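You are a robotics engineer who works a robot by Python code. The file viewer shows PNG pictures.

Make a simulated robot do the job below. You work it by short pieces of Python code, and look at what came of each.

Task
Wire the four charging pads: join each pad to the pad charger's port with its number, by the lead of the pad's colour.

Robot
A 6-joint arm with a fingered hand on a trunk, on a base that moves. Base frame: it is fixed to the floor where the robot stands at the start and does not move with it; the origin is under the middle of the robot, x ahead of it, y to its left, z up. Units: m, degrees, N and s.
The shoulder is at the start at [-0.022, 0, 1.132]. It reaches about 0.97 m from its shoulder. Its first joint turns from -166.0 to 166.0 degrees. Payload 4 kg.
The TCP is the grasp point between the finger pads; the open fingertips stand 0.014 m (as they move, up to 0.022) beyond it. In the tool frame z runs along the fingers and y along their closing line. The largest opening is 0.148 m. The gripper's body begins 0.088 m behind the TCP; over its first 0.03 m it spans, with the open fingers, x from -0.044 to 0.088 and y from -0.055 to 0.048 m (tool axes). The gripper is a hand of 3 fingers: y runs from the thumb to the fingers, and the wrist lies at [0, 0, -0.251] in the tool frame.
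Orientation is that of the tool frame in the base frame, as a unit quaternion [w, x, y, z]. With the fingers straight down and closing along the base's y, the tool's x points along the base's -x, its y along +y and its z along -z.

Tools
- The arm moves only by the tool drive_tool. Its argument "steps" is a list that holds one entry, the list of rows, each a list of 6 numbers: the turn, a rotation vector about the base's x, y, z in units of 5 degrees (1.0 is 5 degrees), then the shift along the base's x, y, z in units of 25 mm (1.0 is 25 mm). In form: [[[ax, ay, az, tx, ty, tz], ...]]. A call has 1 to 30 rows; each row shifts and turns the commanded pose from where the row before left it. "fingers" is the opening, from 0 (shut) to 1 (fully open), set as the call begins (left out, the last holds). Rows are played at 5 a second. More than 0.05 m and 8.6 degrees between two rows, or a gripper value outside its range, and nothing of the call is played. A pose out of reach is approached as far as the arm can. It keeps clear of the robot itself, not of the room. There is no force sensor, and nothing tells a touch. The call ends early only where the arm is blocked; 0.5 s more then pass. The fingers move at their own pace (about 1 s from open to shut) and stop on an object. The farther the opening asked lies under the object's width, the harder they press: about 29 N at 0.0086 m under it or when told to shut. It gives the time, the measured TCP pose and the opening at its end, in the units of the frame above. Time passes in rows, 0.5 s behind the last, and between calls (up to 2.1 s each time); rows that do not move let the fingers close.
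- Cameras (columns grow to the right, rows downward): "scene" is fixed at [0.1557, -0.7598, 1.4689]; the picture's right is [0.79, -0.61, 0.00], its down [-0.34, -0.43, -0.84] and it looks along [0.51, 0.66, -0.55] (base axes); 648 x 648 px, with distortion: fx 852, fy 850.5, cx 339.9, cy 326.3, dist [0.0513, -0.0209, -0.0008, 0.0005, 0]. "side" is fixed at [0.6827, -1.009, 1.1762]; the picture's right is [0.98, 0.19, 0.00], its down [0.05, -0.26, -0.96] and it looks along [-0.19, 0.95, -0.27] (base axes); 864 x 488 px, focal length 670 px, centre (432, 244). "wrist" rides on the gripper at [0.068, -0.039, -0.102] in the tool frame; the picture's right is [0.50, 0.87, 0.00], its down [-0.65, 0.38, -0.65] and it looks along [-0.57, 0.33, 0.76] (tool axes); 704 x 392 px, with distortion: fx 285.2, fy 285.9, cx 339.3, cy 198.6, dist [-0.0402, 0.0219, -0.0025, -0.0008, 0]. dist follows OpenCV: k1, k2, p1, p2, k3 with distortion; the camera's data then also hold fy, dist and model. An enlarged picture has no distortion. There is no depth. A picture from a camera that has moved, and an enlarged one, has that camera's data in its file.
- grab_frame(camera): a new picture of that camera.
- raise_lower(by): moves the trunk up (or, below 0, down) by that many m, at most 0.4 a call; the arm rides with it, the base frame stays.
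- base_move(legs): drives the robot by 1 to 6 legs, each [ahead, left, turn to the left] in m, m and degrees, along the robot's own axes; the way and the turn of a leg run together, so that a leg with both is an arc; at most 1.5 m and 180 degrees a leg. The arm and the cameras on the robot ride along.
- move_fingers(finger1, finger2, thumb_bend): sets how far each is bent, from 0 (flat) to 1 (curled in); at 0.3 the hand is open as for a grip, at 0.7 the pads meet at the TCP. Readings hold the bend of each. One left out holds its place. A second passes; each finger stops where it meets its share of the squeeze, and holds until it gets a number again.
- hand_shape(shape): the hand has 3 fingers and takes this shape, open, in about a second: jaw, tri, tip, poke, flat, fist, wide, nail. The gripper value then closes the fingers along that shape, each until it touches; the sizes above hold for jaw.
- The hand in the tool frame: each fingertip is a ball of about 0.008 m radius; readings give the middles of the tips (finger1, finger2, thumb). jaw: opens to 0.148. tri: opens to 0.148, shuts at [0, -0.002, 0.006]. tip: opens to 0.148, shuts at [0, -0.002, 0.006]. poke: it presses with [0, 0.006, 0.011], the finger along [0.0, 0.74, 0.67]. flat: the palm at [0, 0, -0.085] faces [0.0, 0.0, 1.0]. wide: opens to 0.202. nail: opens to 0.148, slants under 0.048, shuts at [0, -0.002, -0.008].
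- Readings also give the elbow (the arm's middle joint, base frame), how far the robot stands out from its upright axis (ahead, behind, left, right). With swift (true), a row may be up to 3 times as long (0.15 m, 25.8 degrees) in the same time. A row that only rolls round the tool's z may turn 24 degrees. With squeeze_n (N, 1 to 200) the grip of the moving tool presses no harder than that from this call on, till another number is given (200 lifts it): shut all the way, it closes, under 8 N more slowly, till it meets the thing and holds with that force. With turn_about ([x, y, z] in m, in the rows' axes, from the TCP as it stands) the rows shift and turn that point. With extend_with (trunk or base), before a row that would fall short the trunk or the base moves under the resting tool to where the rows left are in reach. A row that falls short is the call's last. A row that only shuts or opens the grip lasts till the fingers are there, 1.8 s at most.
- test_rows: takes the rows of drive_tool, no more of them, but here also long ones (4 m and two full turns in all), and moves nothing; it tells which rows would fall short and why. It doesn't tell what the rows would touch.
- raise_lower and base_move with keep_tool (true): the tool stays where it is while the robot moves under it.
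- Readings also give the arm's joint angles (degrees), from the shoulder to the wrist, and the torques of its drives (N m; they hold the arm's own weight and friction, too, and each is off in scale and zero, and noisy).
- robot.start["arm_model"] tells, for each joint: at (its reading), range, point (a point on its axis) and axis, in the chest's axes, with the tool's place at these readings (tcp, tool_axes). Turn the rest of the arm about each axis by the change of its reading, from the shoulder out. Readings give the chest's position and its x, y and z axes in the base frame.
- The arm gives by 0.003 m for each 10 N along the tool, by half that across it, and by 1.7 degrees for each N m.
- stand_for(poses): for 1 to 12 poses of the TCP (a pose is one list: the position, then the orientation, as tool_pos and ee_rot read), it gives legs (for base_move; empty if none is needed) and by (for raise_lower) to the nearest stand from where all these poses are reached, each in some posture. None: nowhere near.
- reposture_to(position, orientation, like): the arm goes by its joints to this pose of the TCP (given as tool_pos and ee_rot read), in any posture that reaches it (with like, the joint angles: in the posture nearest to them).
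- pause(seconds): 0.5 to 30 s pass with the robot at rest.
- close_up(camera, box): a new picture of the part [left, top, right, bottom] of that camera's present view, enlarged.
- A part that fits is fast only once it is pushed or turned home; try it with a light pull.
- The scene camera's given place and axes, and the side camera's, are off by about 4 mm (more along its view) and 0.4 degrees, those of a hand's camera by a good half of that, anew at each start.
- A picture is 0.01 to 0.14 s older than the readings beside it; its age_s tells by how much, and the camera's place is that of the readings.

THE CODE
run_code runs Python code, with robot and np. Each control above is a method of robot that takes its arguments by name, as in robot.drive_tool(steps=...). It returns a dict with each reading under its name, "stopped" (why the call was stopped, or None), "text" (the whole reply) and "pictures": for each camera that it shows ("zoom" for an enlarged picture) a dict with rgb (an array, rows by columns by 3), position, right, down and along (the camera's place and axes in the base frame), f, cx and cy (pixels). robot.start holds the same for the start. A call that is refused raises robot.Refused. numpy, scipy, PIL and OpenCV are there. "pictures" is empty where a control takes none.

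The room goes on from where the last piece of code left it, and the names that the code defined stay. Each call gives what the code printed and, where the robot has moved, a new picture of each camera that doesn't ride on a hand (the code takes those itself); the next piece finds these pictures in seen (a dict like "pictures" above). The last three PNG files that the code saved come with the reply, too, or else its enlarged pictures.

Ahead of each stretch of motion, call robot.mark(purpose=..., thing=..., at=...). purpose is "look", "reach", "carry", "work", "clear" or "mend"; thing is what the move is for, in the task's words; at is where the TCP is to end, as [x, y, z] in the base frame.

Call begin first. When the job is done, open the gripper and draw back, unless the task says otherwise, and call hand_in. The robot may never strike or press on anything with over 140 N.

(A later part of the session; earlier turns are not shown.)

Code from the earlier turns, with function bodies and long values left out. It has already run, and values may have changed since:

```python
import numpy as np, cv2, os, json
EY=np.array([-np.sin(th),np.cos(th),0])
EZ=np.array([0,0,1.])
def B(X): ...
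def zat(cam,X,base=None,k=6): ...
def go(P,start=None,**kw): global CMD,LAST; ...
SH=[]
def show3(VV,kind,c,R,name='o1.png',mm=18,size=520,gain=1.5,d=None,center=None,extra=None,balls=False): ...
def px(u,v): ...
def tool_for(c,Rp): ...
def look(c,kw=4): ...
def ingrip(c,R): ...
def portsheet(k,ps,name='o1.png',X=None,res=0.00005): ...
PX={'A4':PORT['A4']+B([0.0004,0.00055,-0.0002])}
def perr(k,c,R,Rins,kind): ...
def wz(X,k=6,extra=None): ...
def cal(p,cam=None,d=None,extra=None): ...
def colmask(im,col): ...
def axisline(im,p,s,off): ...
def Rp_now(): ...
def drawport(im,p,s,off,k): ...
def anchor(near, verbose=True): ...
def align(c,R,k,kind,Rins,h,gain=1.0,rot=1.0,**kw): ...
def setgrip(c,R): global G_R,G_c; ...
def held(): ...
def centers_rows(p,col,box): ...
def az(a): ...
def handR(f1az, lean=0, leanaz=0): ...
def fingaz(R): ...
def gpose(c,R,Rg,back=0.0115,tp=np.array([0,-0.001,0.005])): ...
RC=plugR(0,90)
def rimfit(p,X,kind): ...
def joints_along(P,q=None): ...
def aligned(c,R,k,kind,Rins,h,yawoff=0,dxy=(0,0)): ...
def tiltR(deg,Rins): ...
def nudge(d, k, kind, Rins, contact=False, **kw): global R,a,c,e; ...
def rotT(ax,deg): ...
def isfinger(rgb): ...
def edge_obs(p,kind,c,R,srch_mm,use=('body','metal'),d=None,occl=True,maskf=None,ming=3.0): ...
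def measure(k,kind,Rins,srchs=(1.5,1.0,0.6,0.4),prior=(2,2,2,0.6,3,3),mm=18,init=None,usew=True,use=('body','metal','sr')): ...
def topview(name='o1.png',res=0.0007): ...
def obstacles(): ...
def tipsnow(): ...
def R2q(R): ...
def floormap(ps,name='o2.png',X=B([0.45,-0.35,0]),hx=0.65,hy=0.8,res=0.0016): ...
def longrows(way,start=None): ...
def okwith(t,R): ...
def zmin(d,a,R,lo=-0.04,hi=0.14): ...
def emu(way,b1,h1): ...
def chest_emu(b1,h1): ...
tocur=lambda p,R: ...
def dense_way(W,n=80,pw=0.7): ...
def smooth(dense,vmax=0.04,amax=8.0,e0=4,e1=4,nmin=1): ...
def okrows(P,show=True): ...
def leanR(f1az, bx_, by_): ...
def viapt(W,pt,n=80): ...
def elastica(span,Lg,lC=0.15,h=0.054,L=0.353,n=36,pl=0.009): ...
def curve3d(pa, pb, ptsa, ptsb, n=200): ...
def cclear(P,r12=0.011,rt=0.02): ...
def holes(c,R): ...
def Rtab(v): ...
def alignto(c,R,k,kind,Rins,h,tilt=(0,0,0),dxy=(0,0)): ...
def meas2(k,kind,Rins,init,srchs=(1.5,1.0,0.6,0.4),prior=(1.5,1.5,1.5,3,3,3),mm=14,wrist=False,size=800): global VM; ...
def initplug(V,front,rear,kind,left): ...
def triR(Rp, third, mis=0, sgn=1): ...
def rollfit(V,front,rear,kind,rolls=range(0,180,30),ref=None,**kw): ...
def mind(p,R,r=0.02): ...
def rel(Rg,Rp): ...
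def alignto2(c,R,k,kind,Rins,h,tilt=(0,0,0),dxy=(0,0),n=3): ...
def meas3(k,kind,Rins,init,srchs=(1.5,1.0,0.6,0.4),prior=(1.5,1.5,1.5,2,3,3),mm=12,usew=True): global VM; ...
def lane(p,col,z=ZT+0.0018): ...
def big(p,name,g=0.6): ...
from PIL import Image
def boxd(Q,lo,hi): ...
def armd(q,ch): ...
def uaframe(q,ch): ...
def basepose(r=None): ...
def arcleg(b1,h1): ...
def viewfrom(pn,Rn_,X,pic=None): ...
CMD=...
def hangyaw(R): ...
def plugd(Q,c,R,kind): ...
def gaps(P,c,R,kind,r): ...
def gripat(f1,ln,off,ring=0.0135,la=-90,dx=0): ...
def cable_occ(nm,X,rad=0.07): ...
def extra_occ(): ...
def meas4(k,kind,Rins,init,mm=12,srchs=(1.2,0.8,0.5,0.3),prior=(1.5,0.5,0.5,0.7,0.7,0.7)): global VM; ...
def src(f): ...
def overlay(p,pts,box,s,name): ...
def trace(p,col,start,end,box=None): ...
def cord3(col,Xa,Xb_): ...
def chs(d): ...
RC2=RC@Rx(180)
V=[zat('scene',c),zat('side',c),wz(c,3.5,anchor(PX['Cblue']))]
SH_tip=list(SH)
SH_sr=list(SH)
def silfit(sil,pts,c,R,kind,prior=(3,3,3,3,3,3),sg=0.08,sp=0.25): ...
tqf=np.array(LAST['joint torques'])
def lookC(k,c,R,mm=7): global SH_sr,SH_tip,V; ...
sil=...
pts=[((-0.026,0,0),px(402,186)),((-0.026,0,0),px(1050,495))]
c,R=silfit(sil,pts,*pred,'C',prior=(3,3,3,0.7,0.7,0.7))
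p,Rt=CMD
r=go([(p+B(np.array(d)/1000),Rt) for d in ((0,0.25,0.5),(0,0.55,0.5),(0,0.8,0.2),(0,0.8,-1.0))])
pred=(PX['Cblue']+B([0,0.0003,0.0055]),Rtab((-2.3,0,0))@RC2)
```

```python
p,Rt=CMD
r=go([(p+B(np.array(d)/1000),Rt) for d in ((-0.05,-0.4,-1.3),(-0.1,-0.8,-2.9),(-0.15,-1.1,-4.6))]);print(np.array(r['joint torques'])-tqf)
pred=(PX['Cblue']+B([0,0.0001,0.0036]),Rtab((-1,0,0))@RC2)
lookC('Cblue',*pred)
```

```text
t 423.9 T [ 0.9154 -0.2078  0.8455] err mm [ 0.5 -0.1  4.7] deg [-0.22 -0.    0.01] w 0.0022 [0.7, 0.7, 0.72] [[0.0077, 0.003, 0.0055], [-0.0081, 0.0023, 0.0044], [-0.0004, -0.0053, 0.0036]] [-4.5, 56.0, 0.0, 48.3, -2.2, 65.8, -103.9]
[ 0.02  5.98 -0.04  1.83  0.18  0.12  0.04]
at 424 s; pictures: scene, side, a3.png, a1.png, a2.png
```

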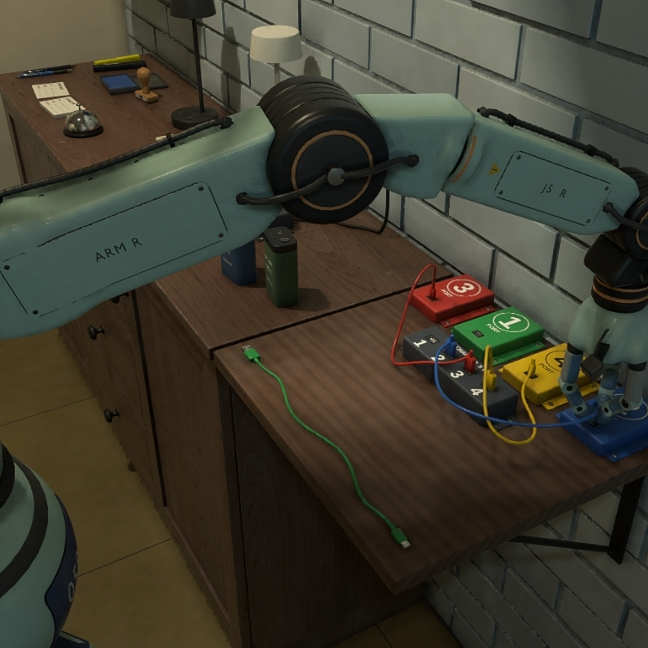

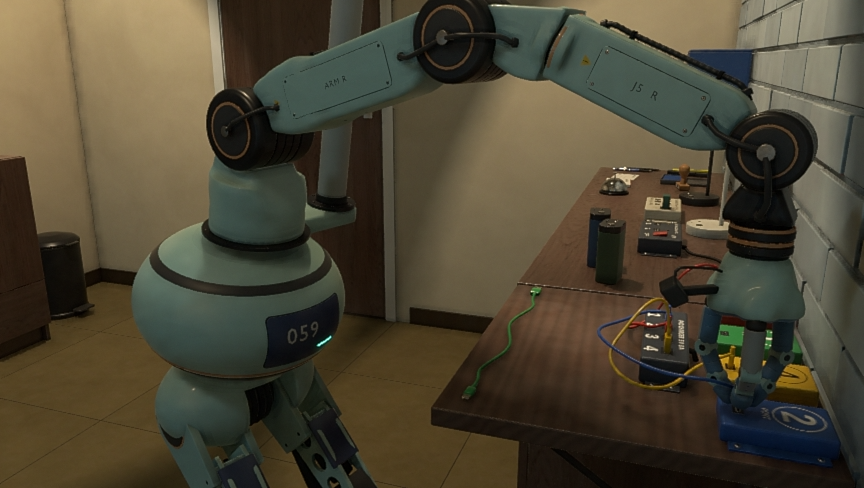

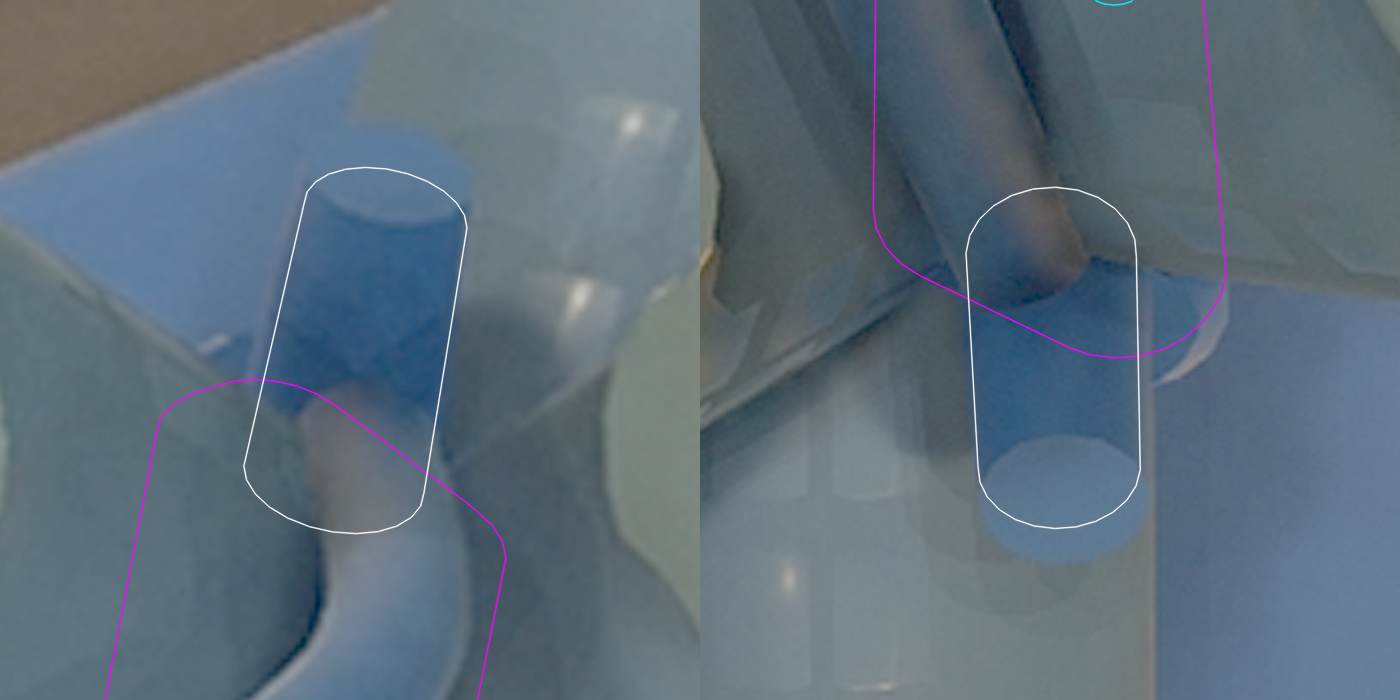

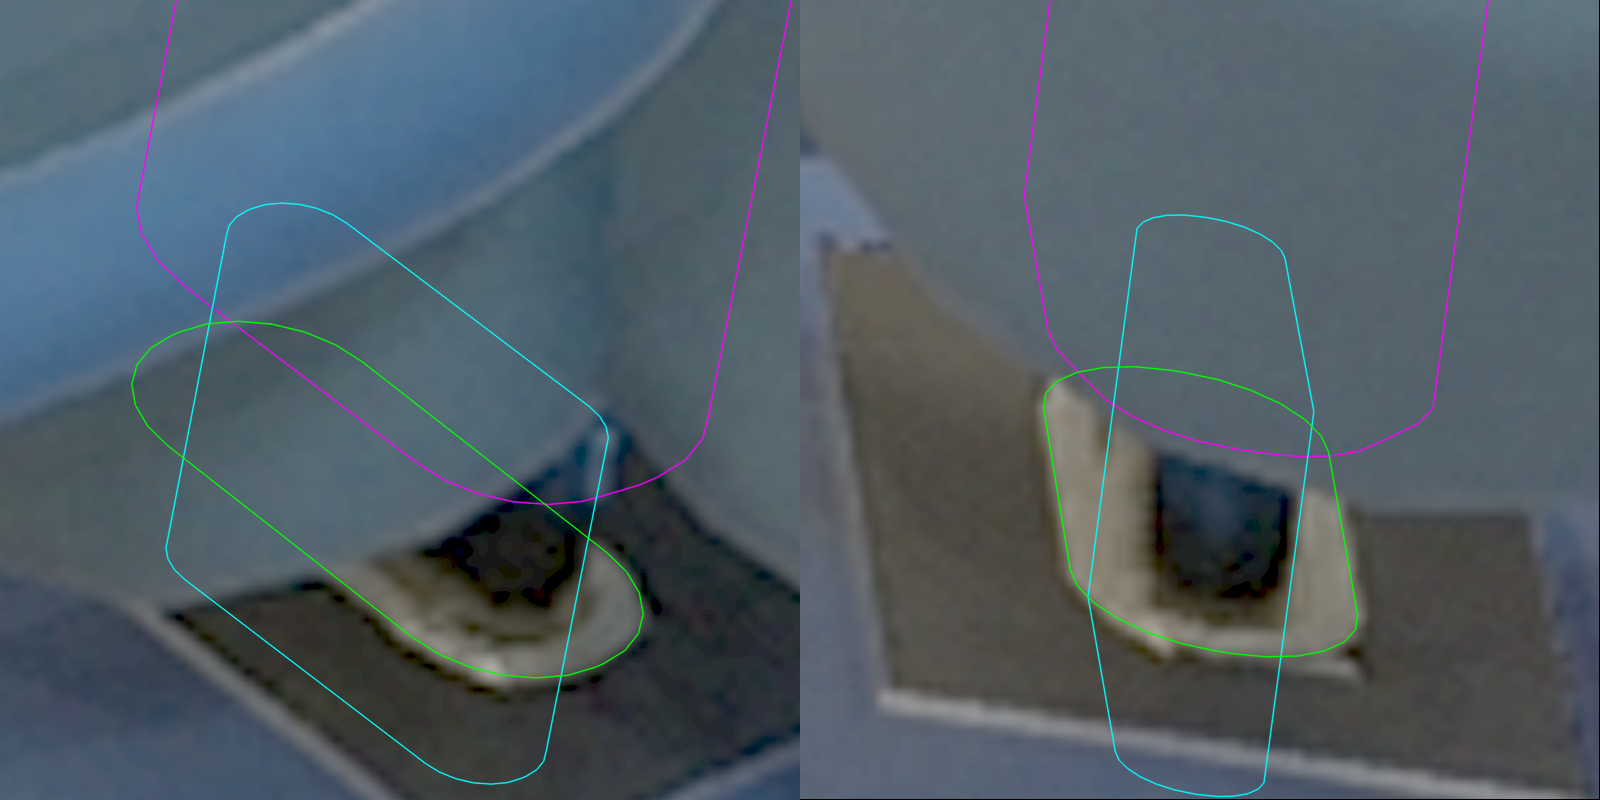

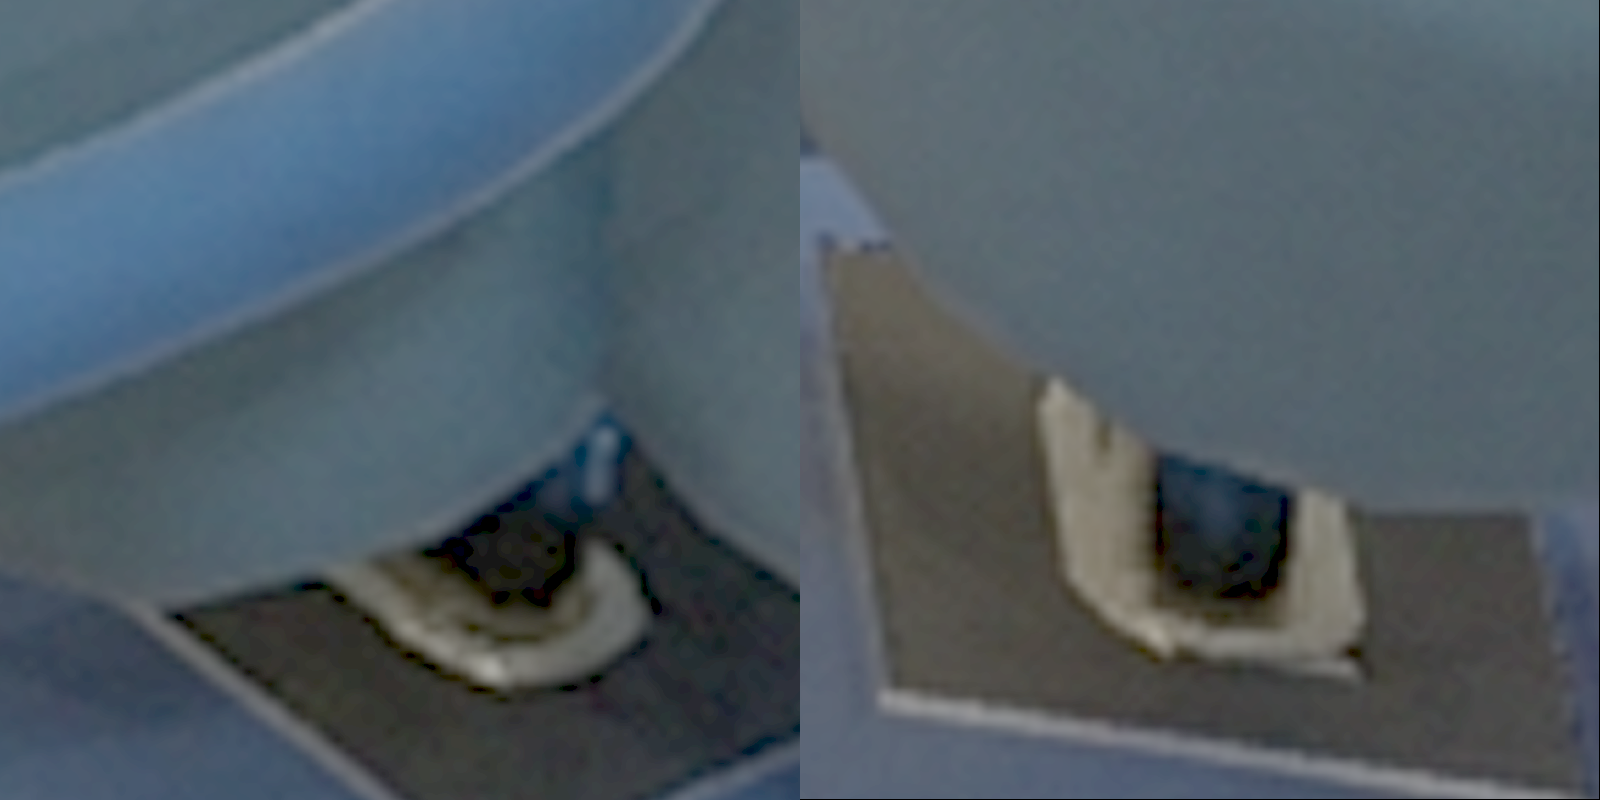

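```python
SH[:]=SH_tip
sil=[('metal',px(*u)) for u in ((618,470),(590,545),(1298,495),(1290,560))]+[('body',px(603,424))]
SH[:]=SH_sr
pts=[((-0.026,0,0),px(389,173)),((-0.026,0,0),px(1063,499))]
sil+=[('sr',px(*u)) for u in ((304,170),(250,370),(471,200),(1148,505),(980,500))]
c,R=silfit(sil,pts,PX['Cblue']+EZ*0.0052,Rtab((-1,0,0))@RC2,'C',prior=(1,0.15,0.1,0.5,2,2));ingrip(c,R);e,a=perr('Cblue',c,R,RC2,'C')
show3([V[0],V[2]],'C',c,R,mm=10,size=700,center=c-R[:,0]*0.021,gain=2.3,name='a3.png')
```

```text
silfit [ 0.915  -0.203   0.8275] res [ 2.2 -0.8 -0.4 -0.4  0.  -0.2  3.6  1.5  0.4  1.  -0.1 -0.5  0.2  0.5] sd [0.15 0.07 0.05 0.49 0.4  0.3 ]
balls in plug frame (fwd,left,up) mm [[-12.4, 2.3, 7.2], [-13.4, 2.7, -8.6], [-14.3, 10.5, -1.1]] tool z in plug [1.    0.002 0.008] tool x [-0.008  0.021  1.   ]
tip minus port mm [-0.03 -0.2  -1.54] turn off deg [-1.2 -0.6 -0. ]
at 424 s; pictures: a3.png
```

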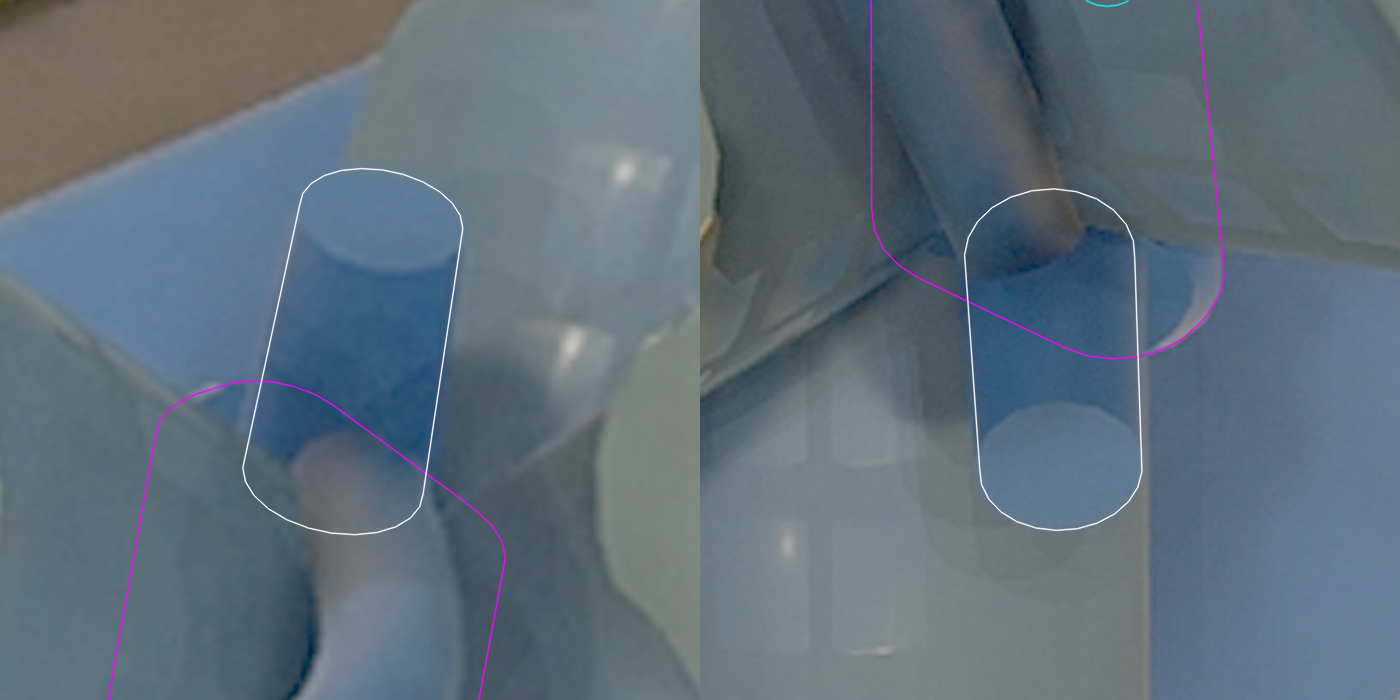

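```python
p,Rt=CMD
r=go([(p+B(np.array(d)/1000),Rt) for d in ((0.1,-0.4,-1.0),(0.2,-0.7,-2.2),(0.25,-0.8,-3.5))]);print(np.array(r['joint torques'])-tqf)
pred=(PX['Cblue']+B([0,0.0,0.0036]),Rtab((-0.5,0,0))@RC2)
lookC('Cblue',*pred)
```

```text
t 424.7 T [ 0.9155 -0.2097  0.8427] err mm [ 0.3 -1.2  5.4] deg [-0.21 -0.12  0.01] w 0.0023 [0.7, 0.71, 0.72] [[0.0077, 0.003, 0.0055], [-0.0081, 0.0023, 0.0044], [-0.0004, -0.0053, 0.0036]] [-4.4, 56.4, 0.0, 47.9, -2.2, 65.8, -104.0]
[ 0.19  7.23 -0.34  2.55  0.26 -0.15  0.02]
at 425 s; pictures: scene, side, a3.png, a1.png, a2.png
```

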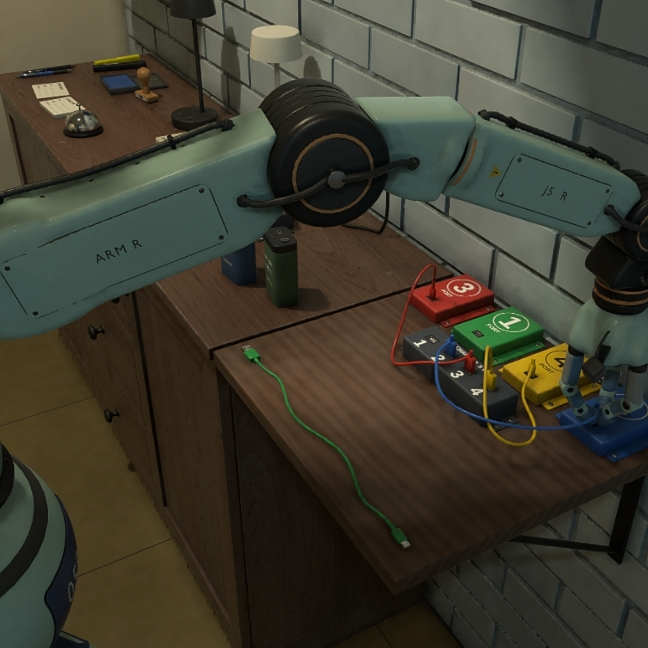

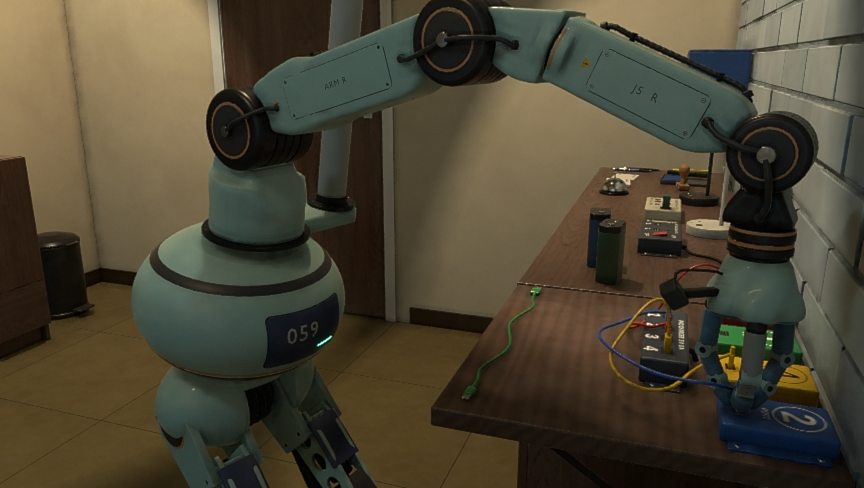

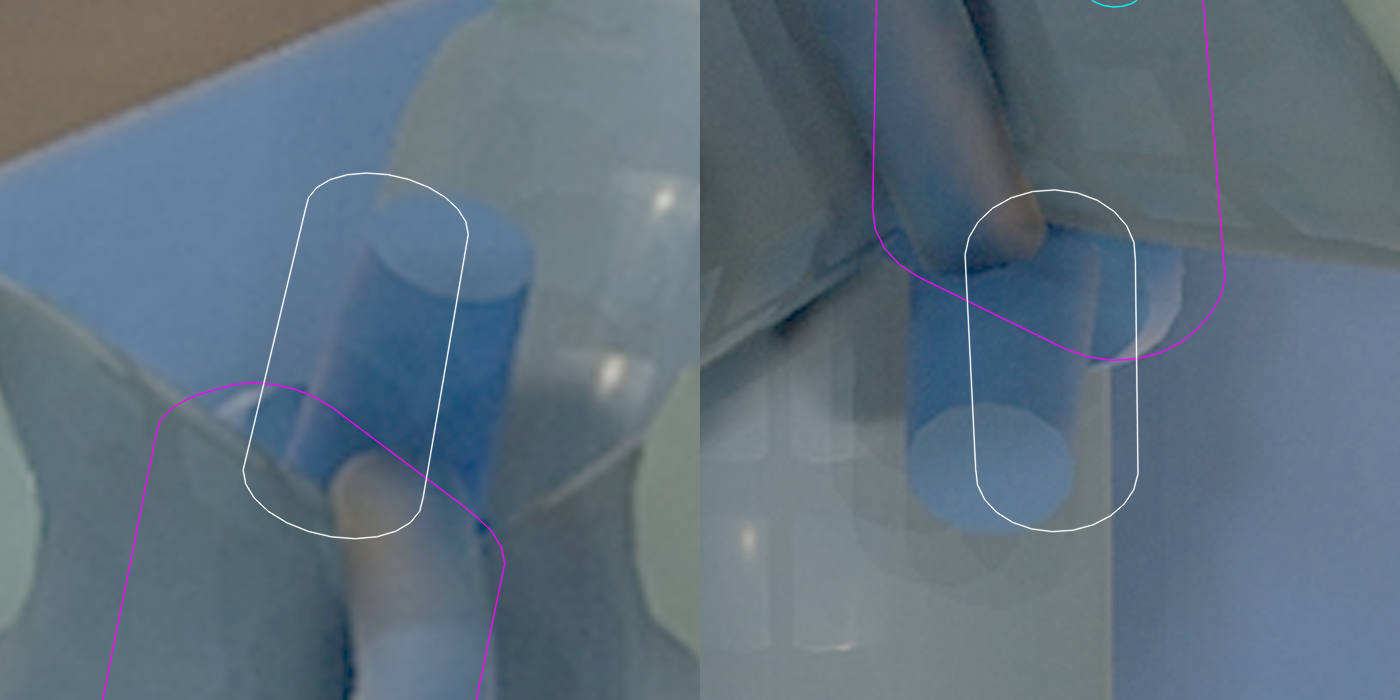

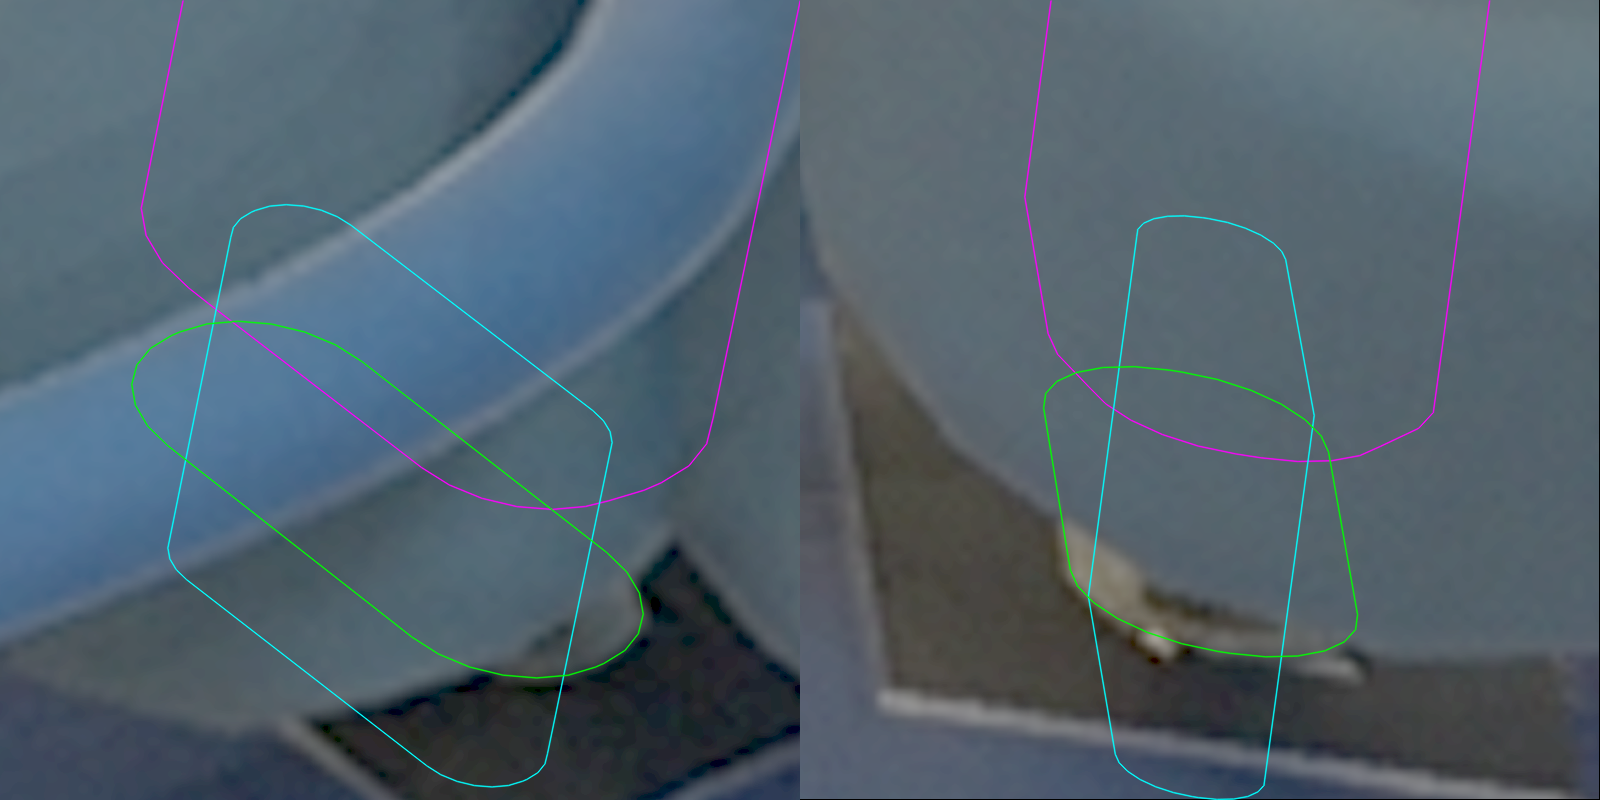

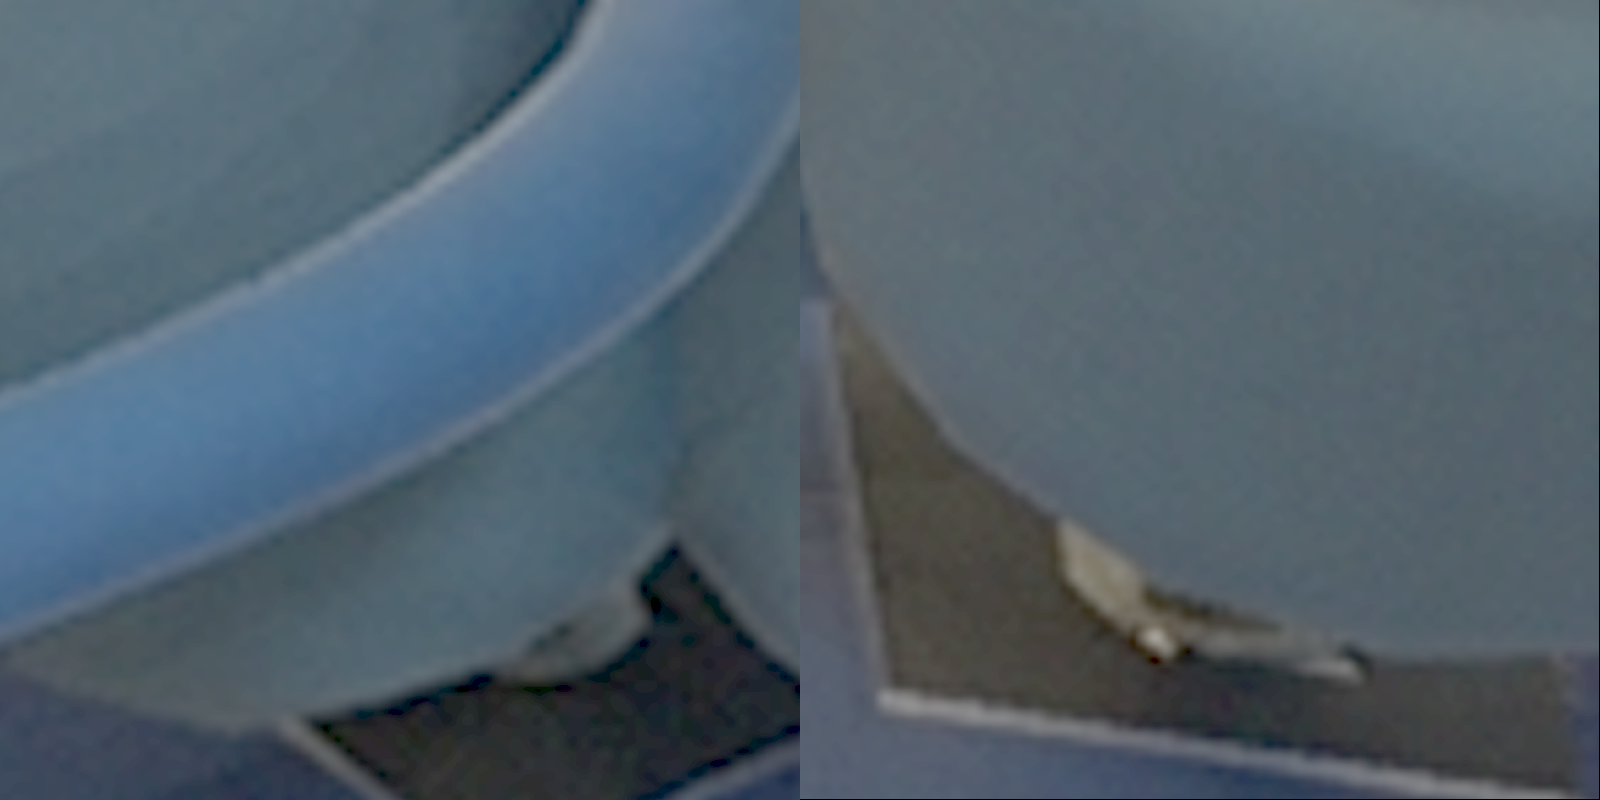

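```python
SH[:]=SH_sr
pts=[((-0.026,0,0),px(452,247)),((-0.026,0,0),px(991,469))]
sil=[('sr',px(*u)) for u in ((366,235),(290,450),(534,265),(492,450),(1075,460),(1102,255),(908,455),(911,290))]+[('body',px(*u)) for u in ((1183,290),(1150,345),(1095,368),(250,392),(220,408))]
c,R=silfit(sil,pts,PX['Cblue']+EZ*0.0036-EY*0.0003,Rtab((2,0,0))@RC2,'C',prior=(1,0.2,0.15,0.5,3,3));ingrip(c,R);e,a=perr('Cblue',c,R,RC2,'C')
show3([V[0],V[2]],'C',c,R,mm=10,size=700,center=c-R[:,0]*0.021,gain=2.3,name='a3.png')
```

```text
silfit [ 0.9151 -0.2031  0.8259] res [ 0.5  1.8  1.   3.4  1.5  4.3 -0.1  3.4 -0.2  0.7  1.2  0.  -1.   0.2 -1.2 -0.3  0.5] sd [0.17 0.12 0.13 0.49 0.59 0.42]
balls in plug frame (fwd,left,up) mm [[-11.1, 3.3, 7.8], [-12.9, 3.6, -7.9], [-14.0, 11.3, -0.4]] tool z in plug [ 0.997  0.072 -0.04 ] tool x [0.038 0.021 0.999]
tip minus port mm [-0.2   0.21 -3.17] turn off deg [ 2.8  2.  -0. ]
at 425 s; pictures: a3.png
```

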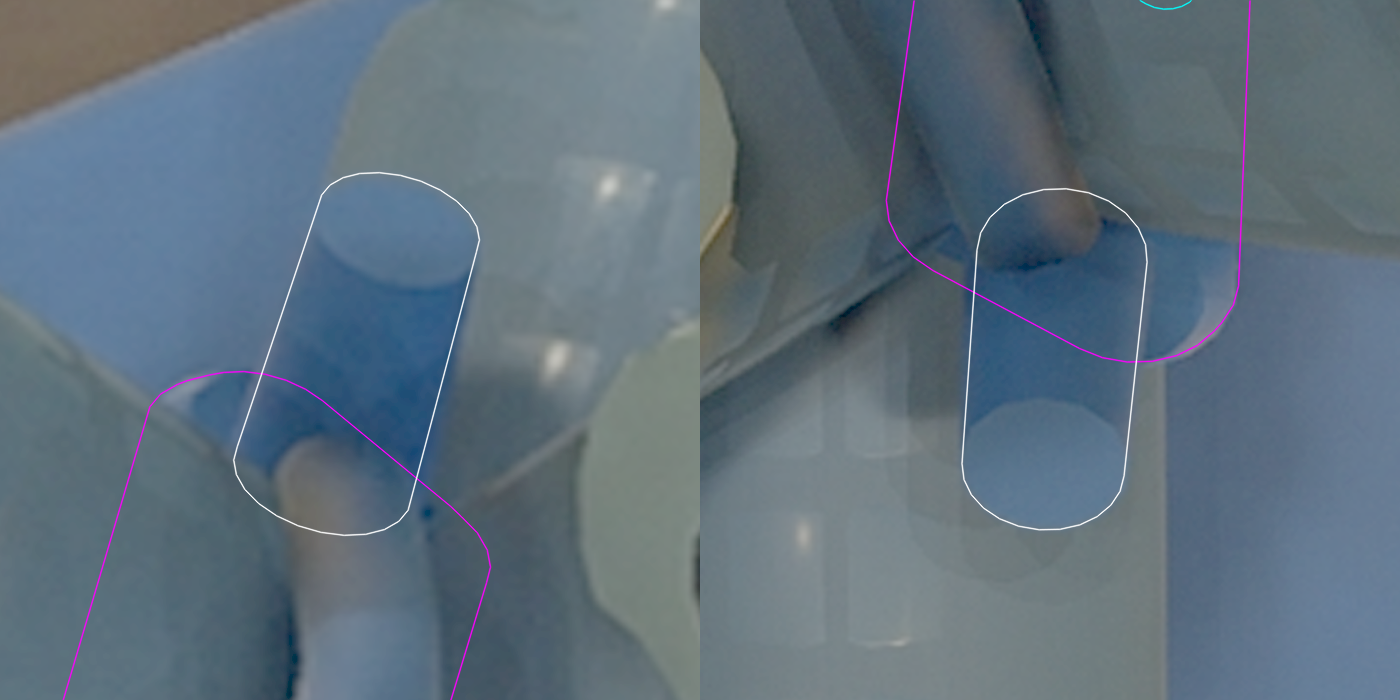

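```python
p,Rt=CMD
r=go([(p+B(np.array(d)/1000),Rt) for d in ((-0.3,0.55,-0.3),(-0.45,0.85,-1.5),(-0.45,0.85,-3.2),(-0.45,0.85,-4.8))]);print(np.array(r['joint torques'])-tqf)
pred=(PX['Cblue']+B([0,0.0,0.0005]),RC2)
lookC('Cblue',*pred,mm=12)
```

```text
t 425.8 T [ 0.9151 -0.2087  0.8383] err mm [ 0.4 -1.1  5.8] deg [-0.21 -0.12  0.01] w 0.0025 [0.7, 0.71, 0.72] [[0.0077, 0.003, 0.0055], [-0.0081, 0.0023, 0.0044], [-0.0004, -0.0053, 0.0036]] [-4.4, 56.6, 0.0, 48.2, -2.2, 65.2, -104.0]
[-0.17  8.2  -0.26  3.47  0.28  0.03  0.01]
at 426 s; pictures: scene, side, a3.png, a1.png, a2.png
```

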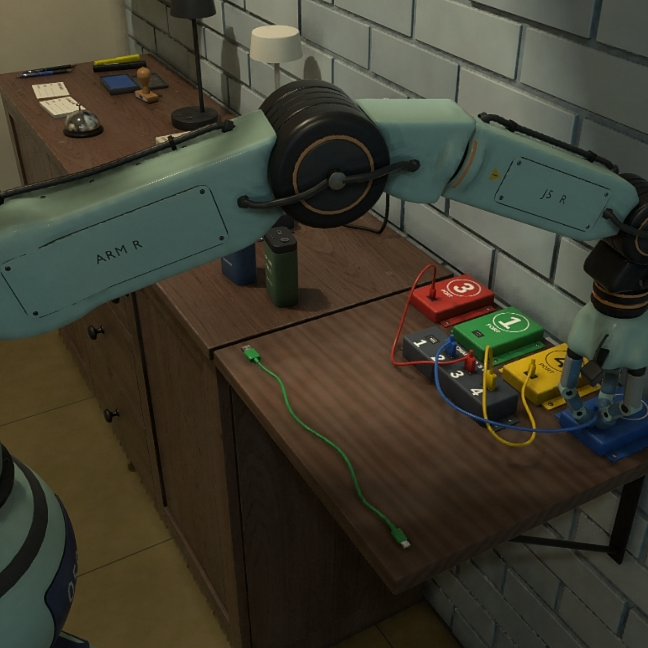

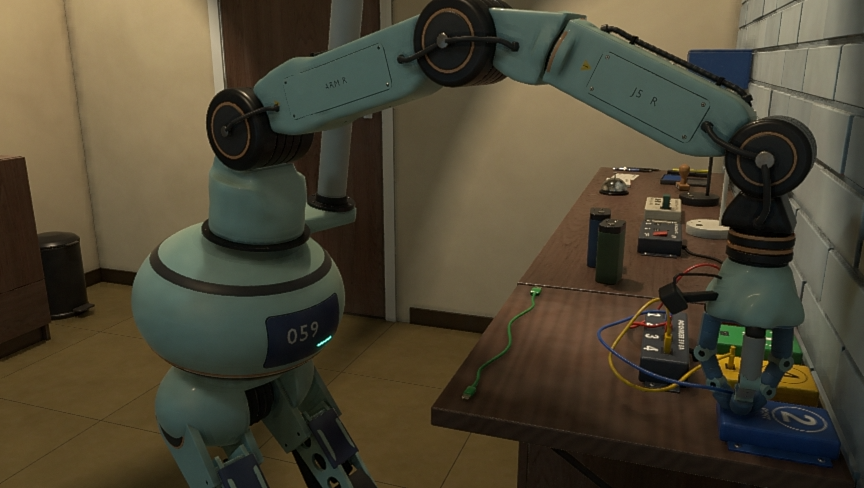

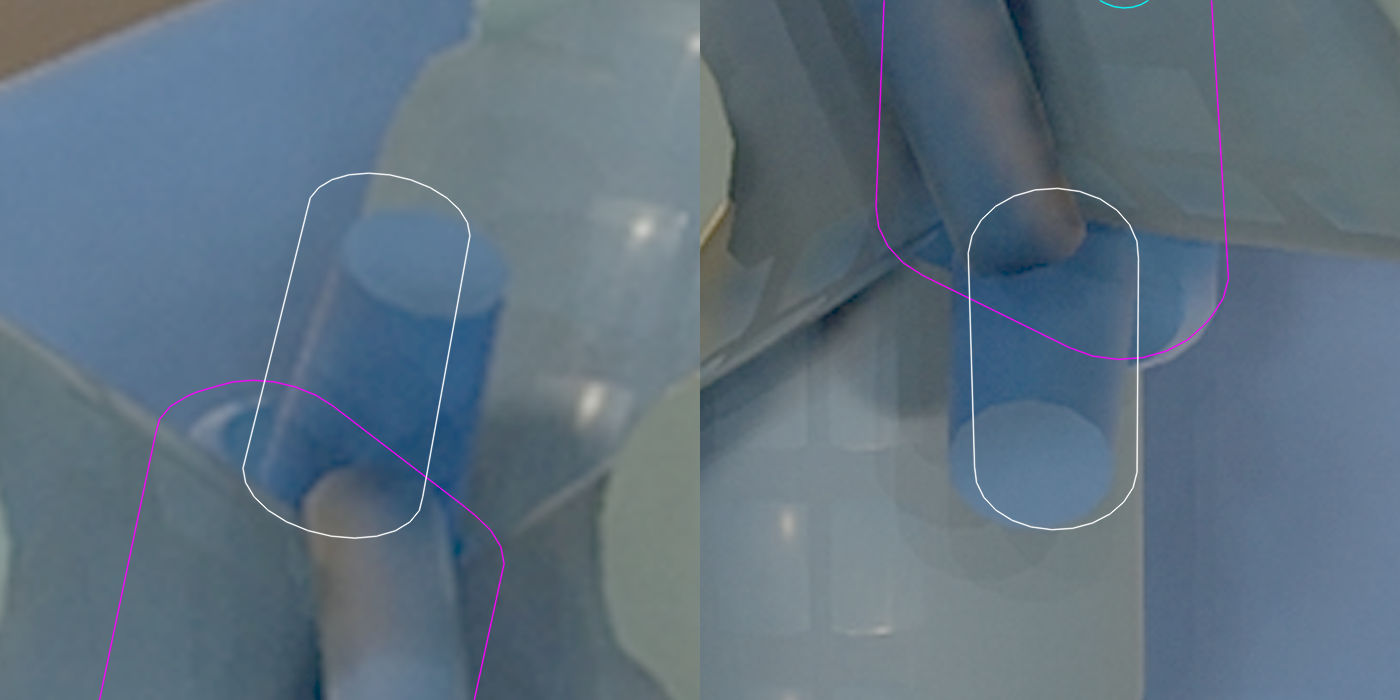

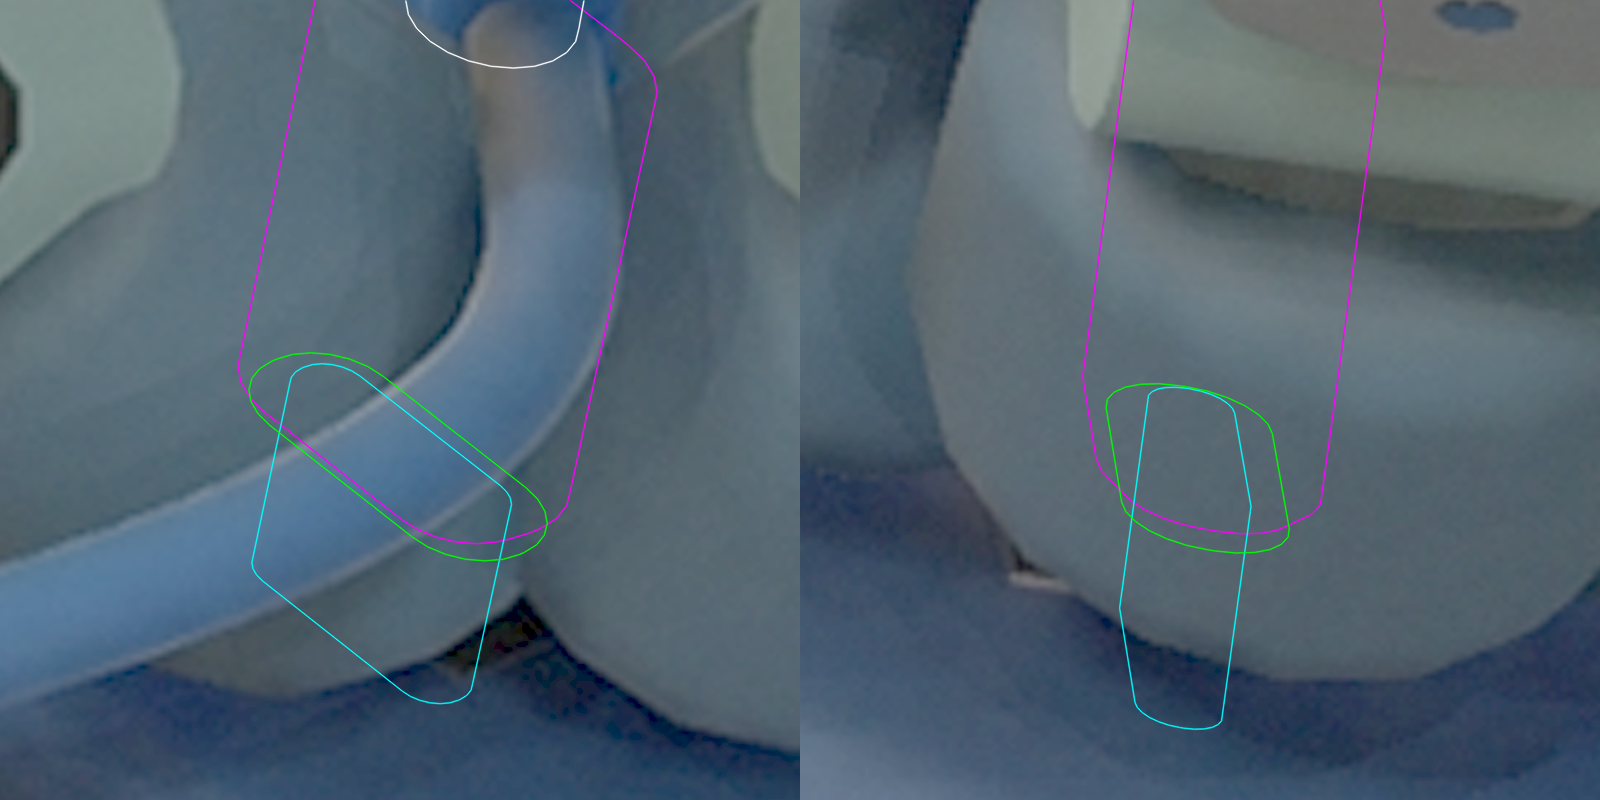

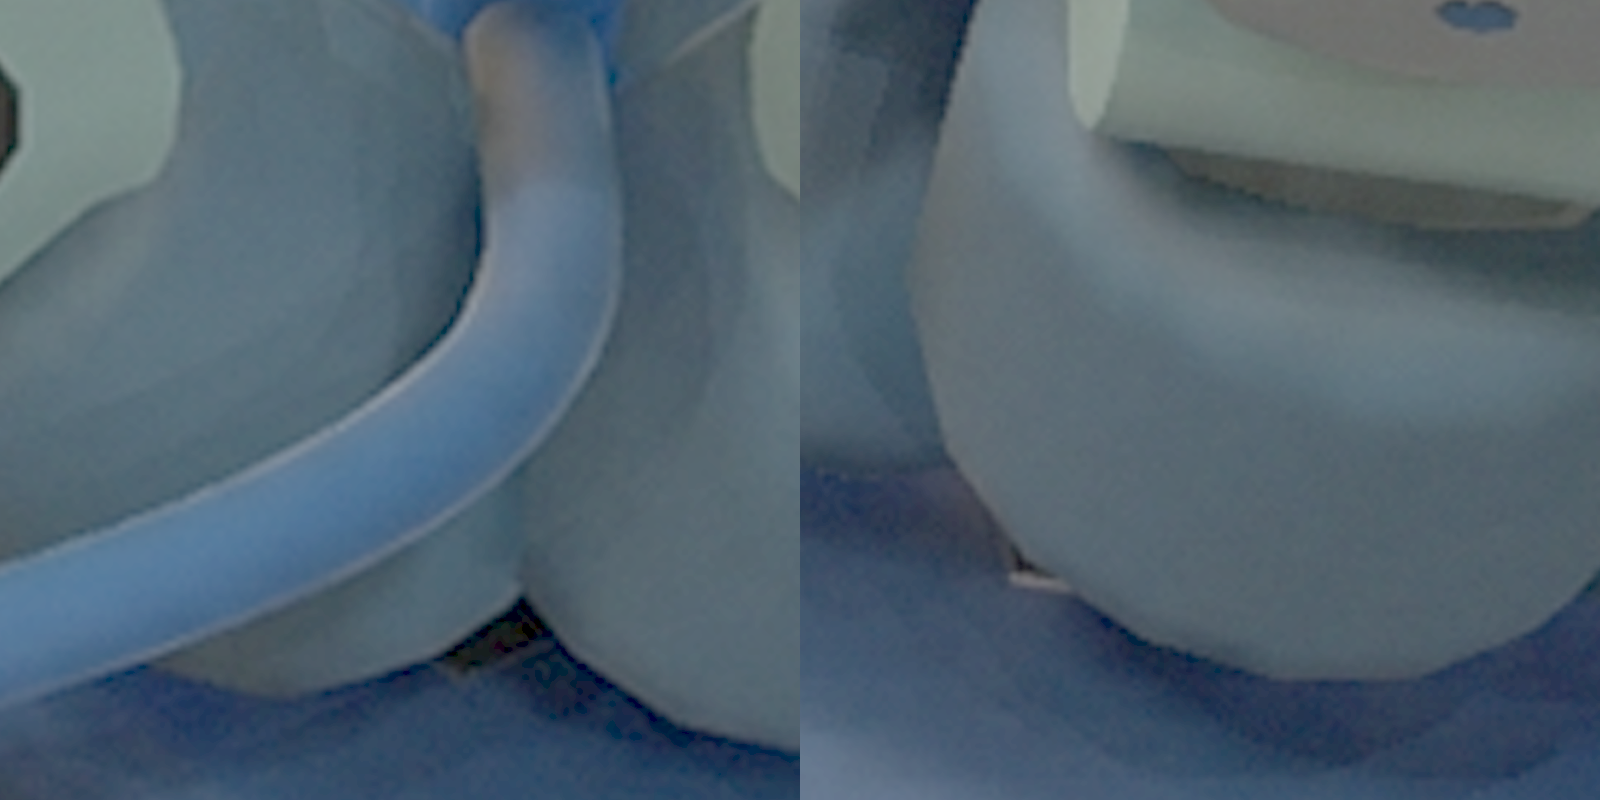

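```python
SH[:]=SH_sr
pts=[((-0.026,0,0),px(425,264)),((-0.026,0,0),px(1030,464))]
sil=[('body',px(*u)) for u in ((1219,280),(1190,345),(1140,368),(230,402),(192,432))]
c,R=silfit(sil,pts,PX['Cblue'],Rtab((1.5,0.5,0))@RC2,'C',prior=(1,0.15,0.12,0.5,2,2));ingrip(c,R);e,a=perr('Cblue',c,R,RC2,'C')
ims=[]
for k in ('Cblue','Cyel','Cred'):
    v=zat('scene',PX[k]+EZ*0.013);show3([v],'C',PX[k],RC,mm=18,size=620,gain=2.3,name='tmp.png',center=PX[k]+EZ*0.013);ims.append(np.array(Image.open('tmp.png')))
Image.fromarray(np.concatenate(ims,1)).save('a1.png')
```

```text
silfit [ 0.9153 -0.2025  0.8213] res [ 2.6  3.9  3.4 -1.  -5.1 -0.1 -4.3 -0.3  3.3] sd [0.2  0.13 0.11 0.5  0.71 0.6 ]
balls in plug frame (fwd,left,up) mm [[-10.8, 3.6, 8.8], [-13.2, 3.9, -6.9], [-13.5, 11.6, 0.7]] tool z in plug [ 0.997  0.022 -0.079] tool x [0.079 0.023 0.997]
tip minus port mm [-0.29  0.44 -7.77] turn off deg [-0.1  4.3 -0.2]
at 426 s; pictures: tmp.png, a1.png
```

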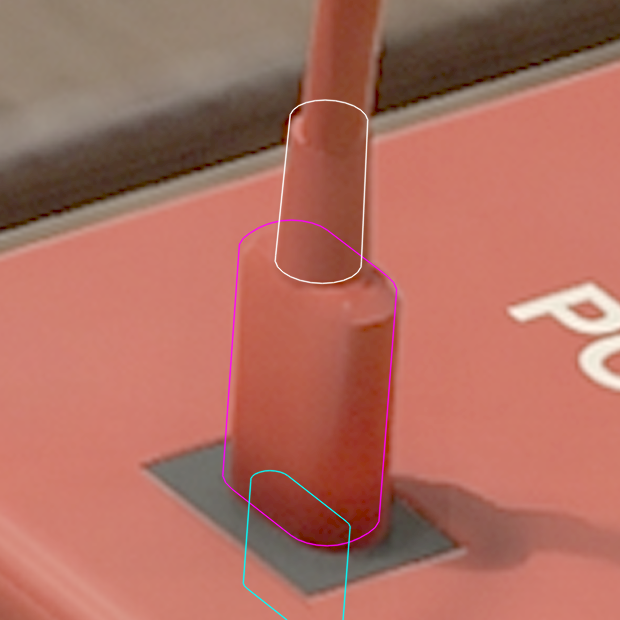

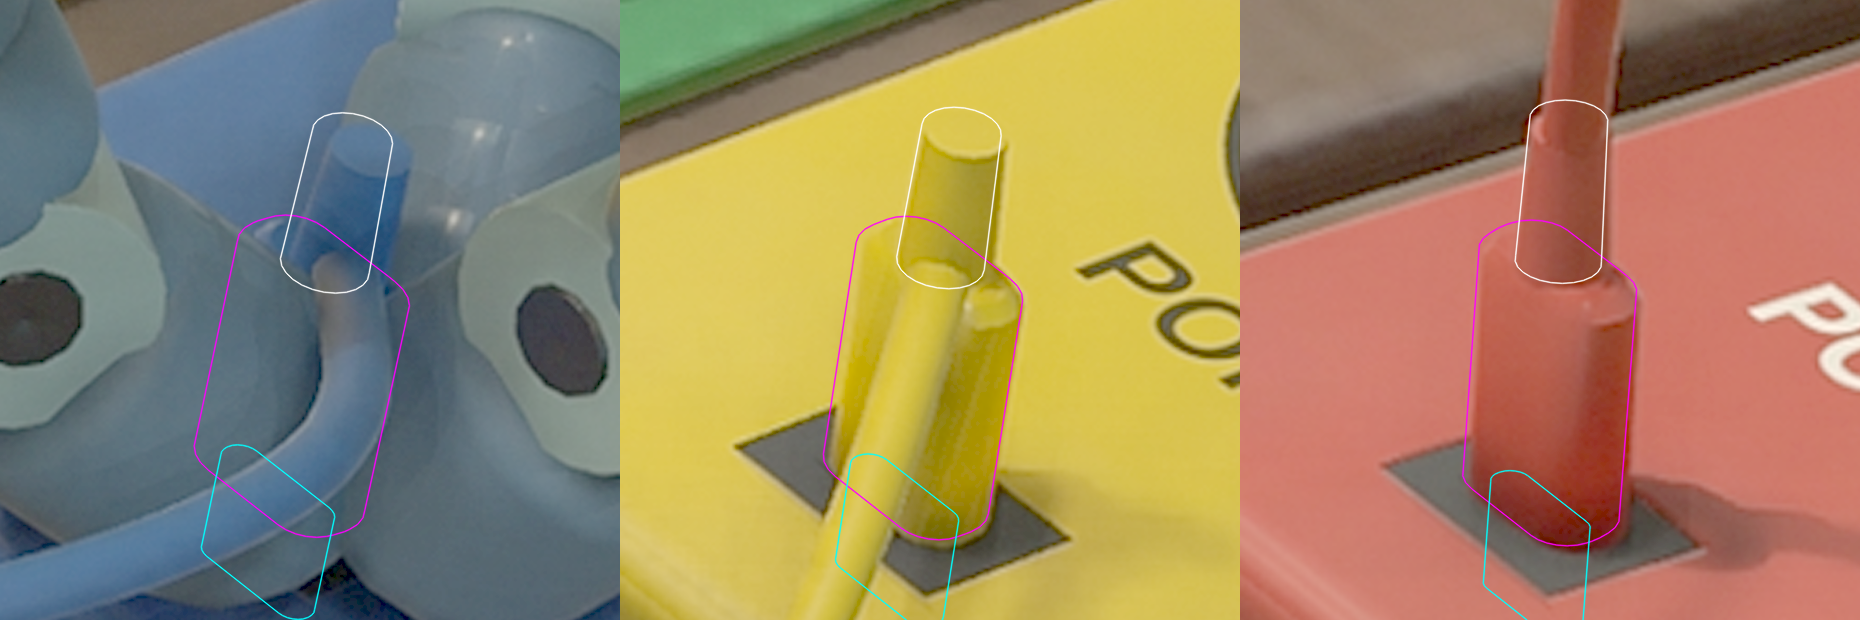

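```python
p,Rt=CMD
r=go([(p+B(np.array(d)/1000),Rt) for d in ((-0.2,0.4,-0.7),(-0.3,0.6,-1.5))]);print(np.array(r['joint torques'])-tqf)
v=zat('scene',PX['Cblue']+EZ*0.013);show3([v],'C',PX['Cblue'],RC,mm=18,size=620,gain=2.3,name='a1.png',center=PX['Cblue']+EZ*0.013)
```

```text
t 426.2 T [ 0.9147 -0.2078  0.8392] err mm [ 0.3 -0.7  8.2] deg [-0.31 -0.24  0.01] w 0.0025 [0.7, 0.71, 0.72] [[0.0078, 0.0023, 0.0051], [-0.0081, 0.0023, 0.0044], [-0.0004, -0.0053, 0.0036]] [-4.5, 56.5, 0.0, 48.5, -2.2, 65.0, -103.9]
[-0.89  8.67 -0.25  4.24  0.32  0.04  0.1 ]
at 426 s; pictures: scene, side, a1.png
```

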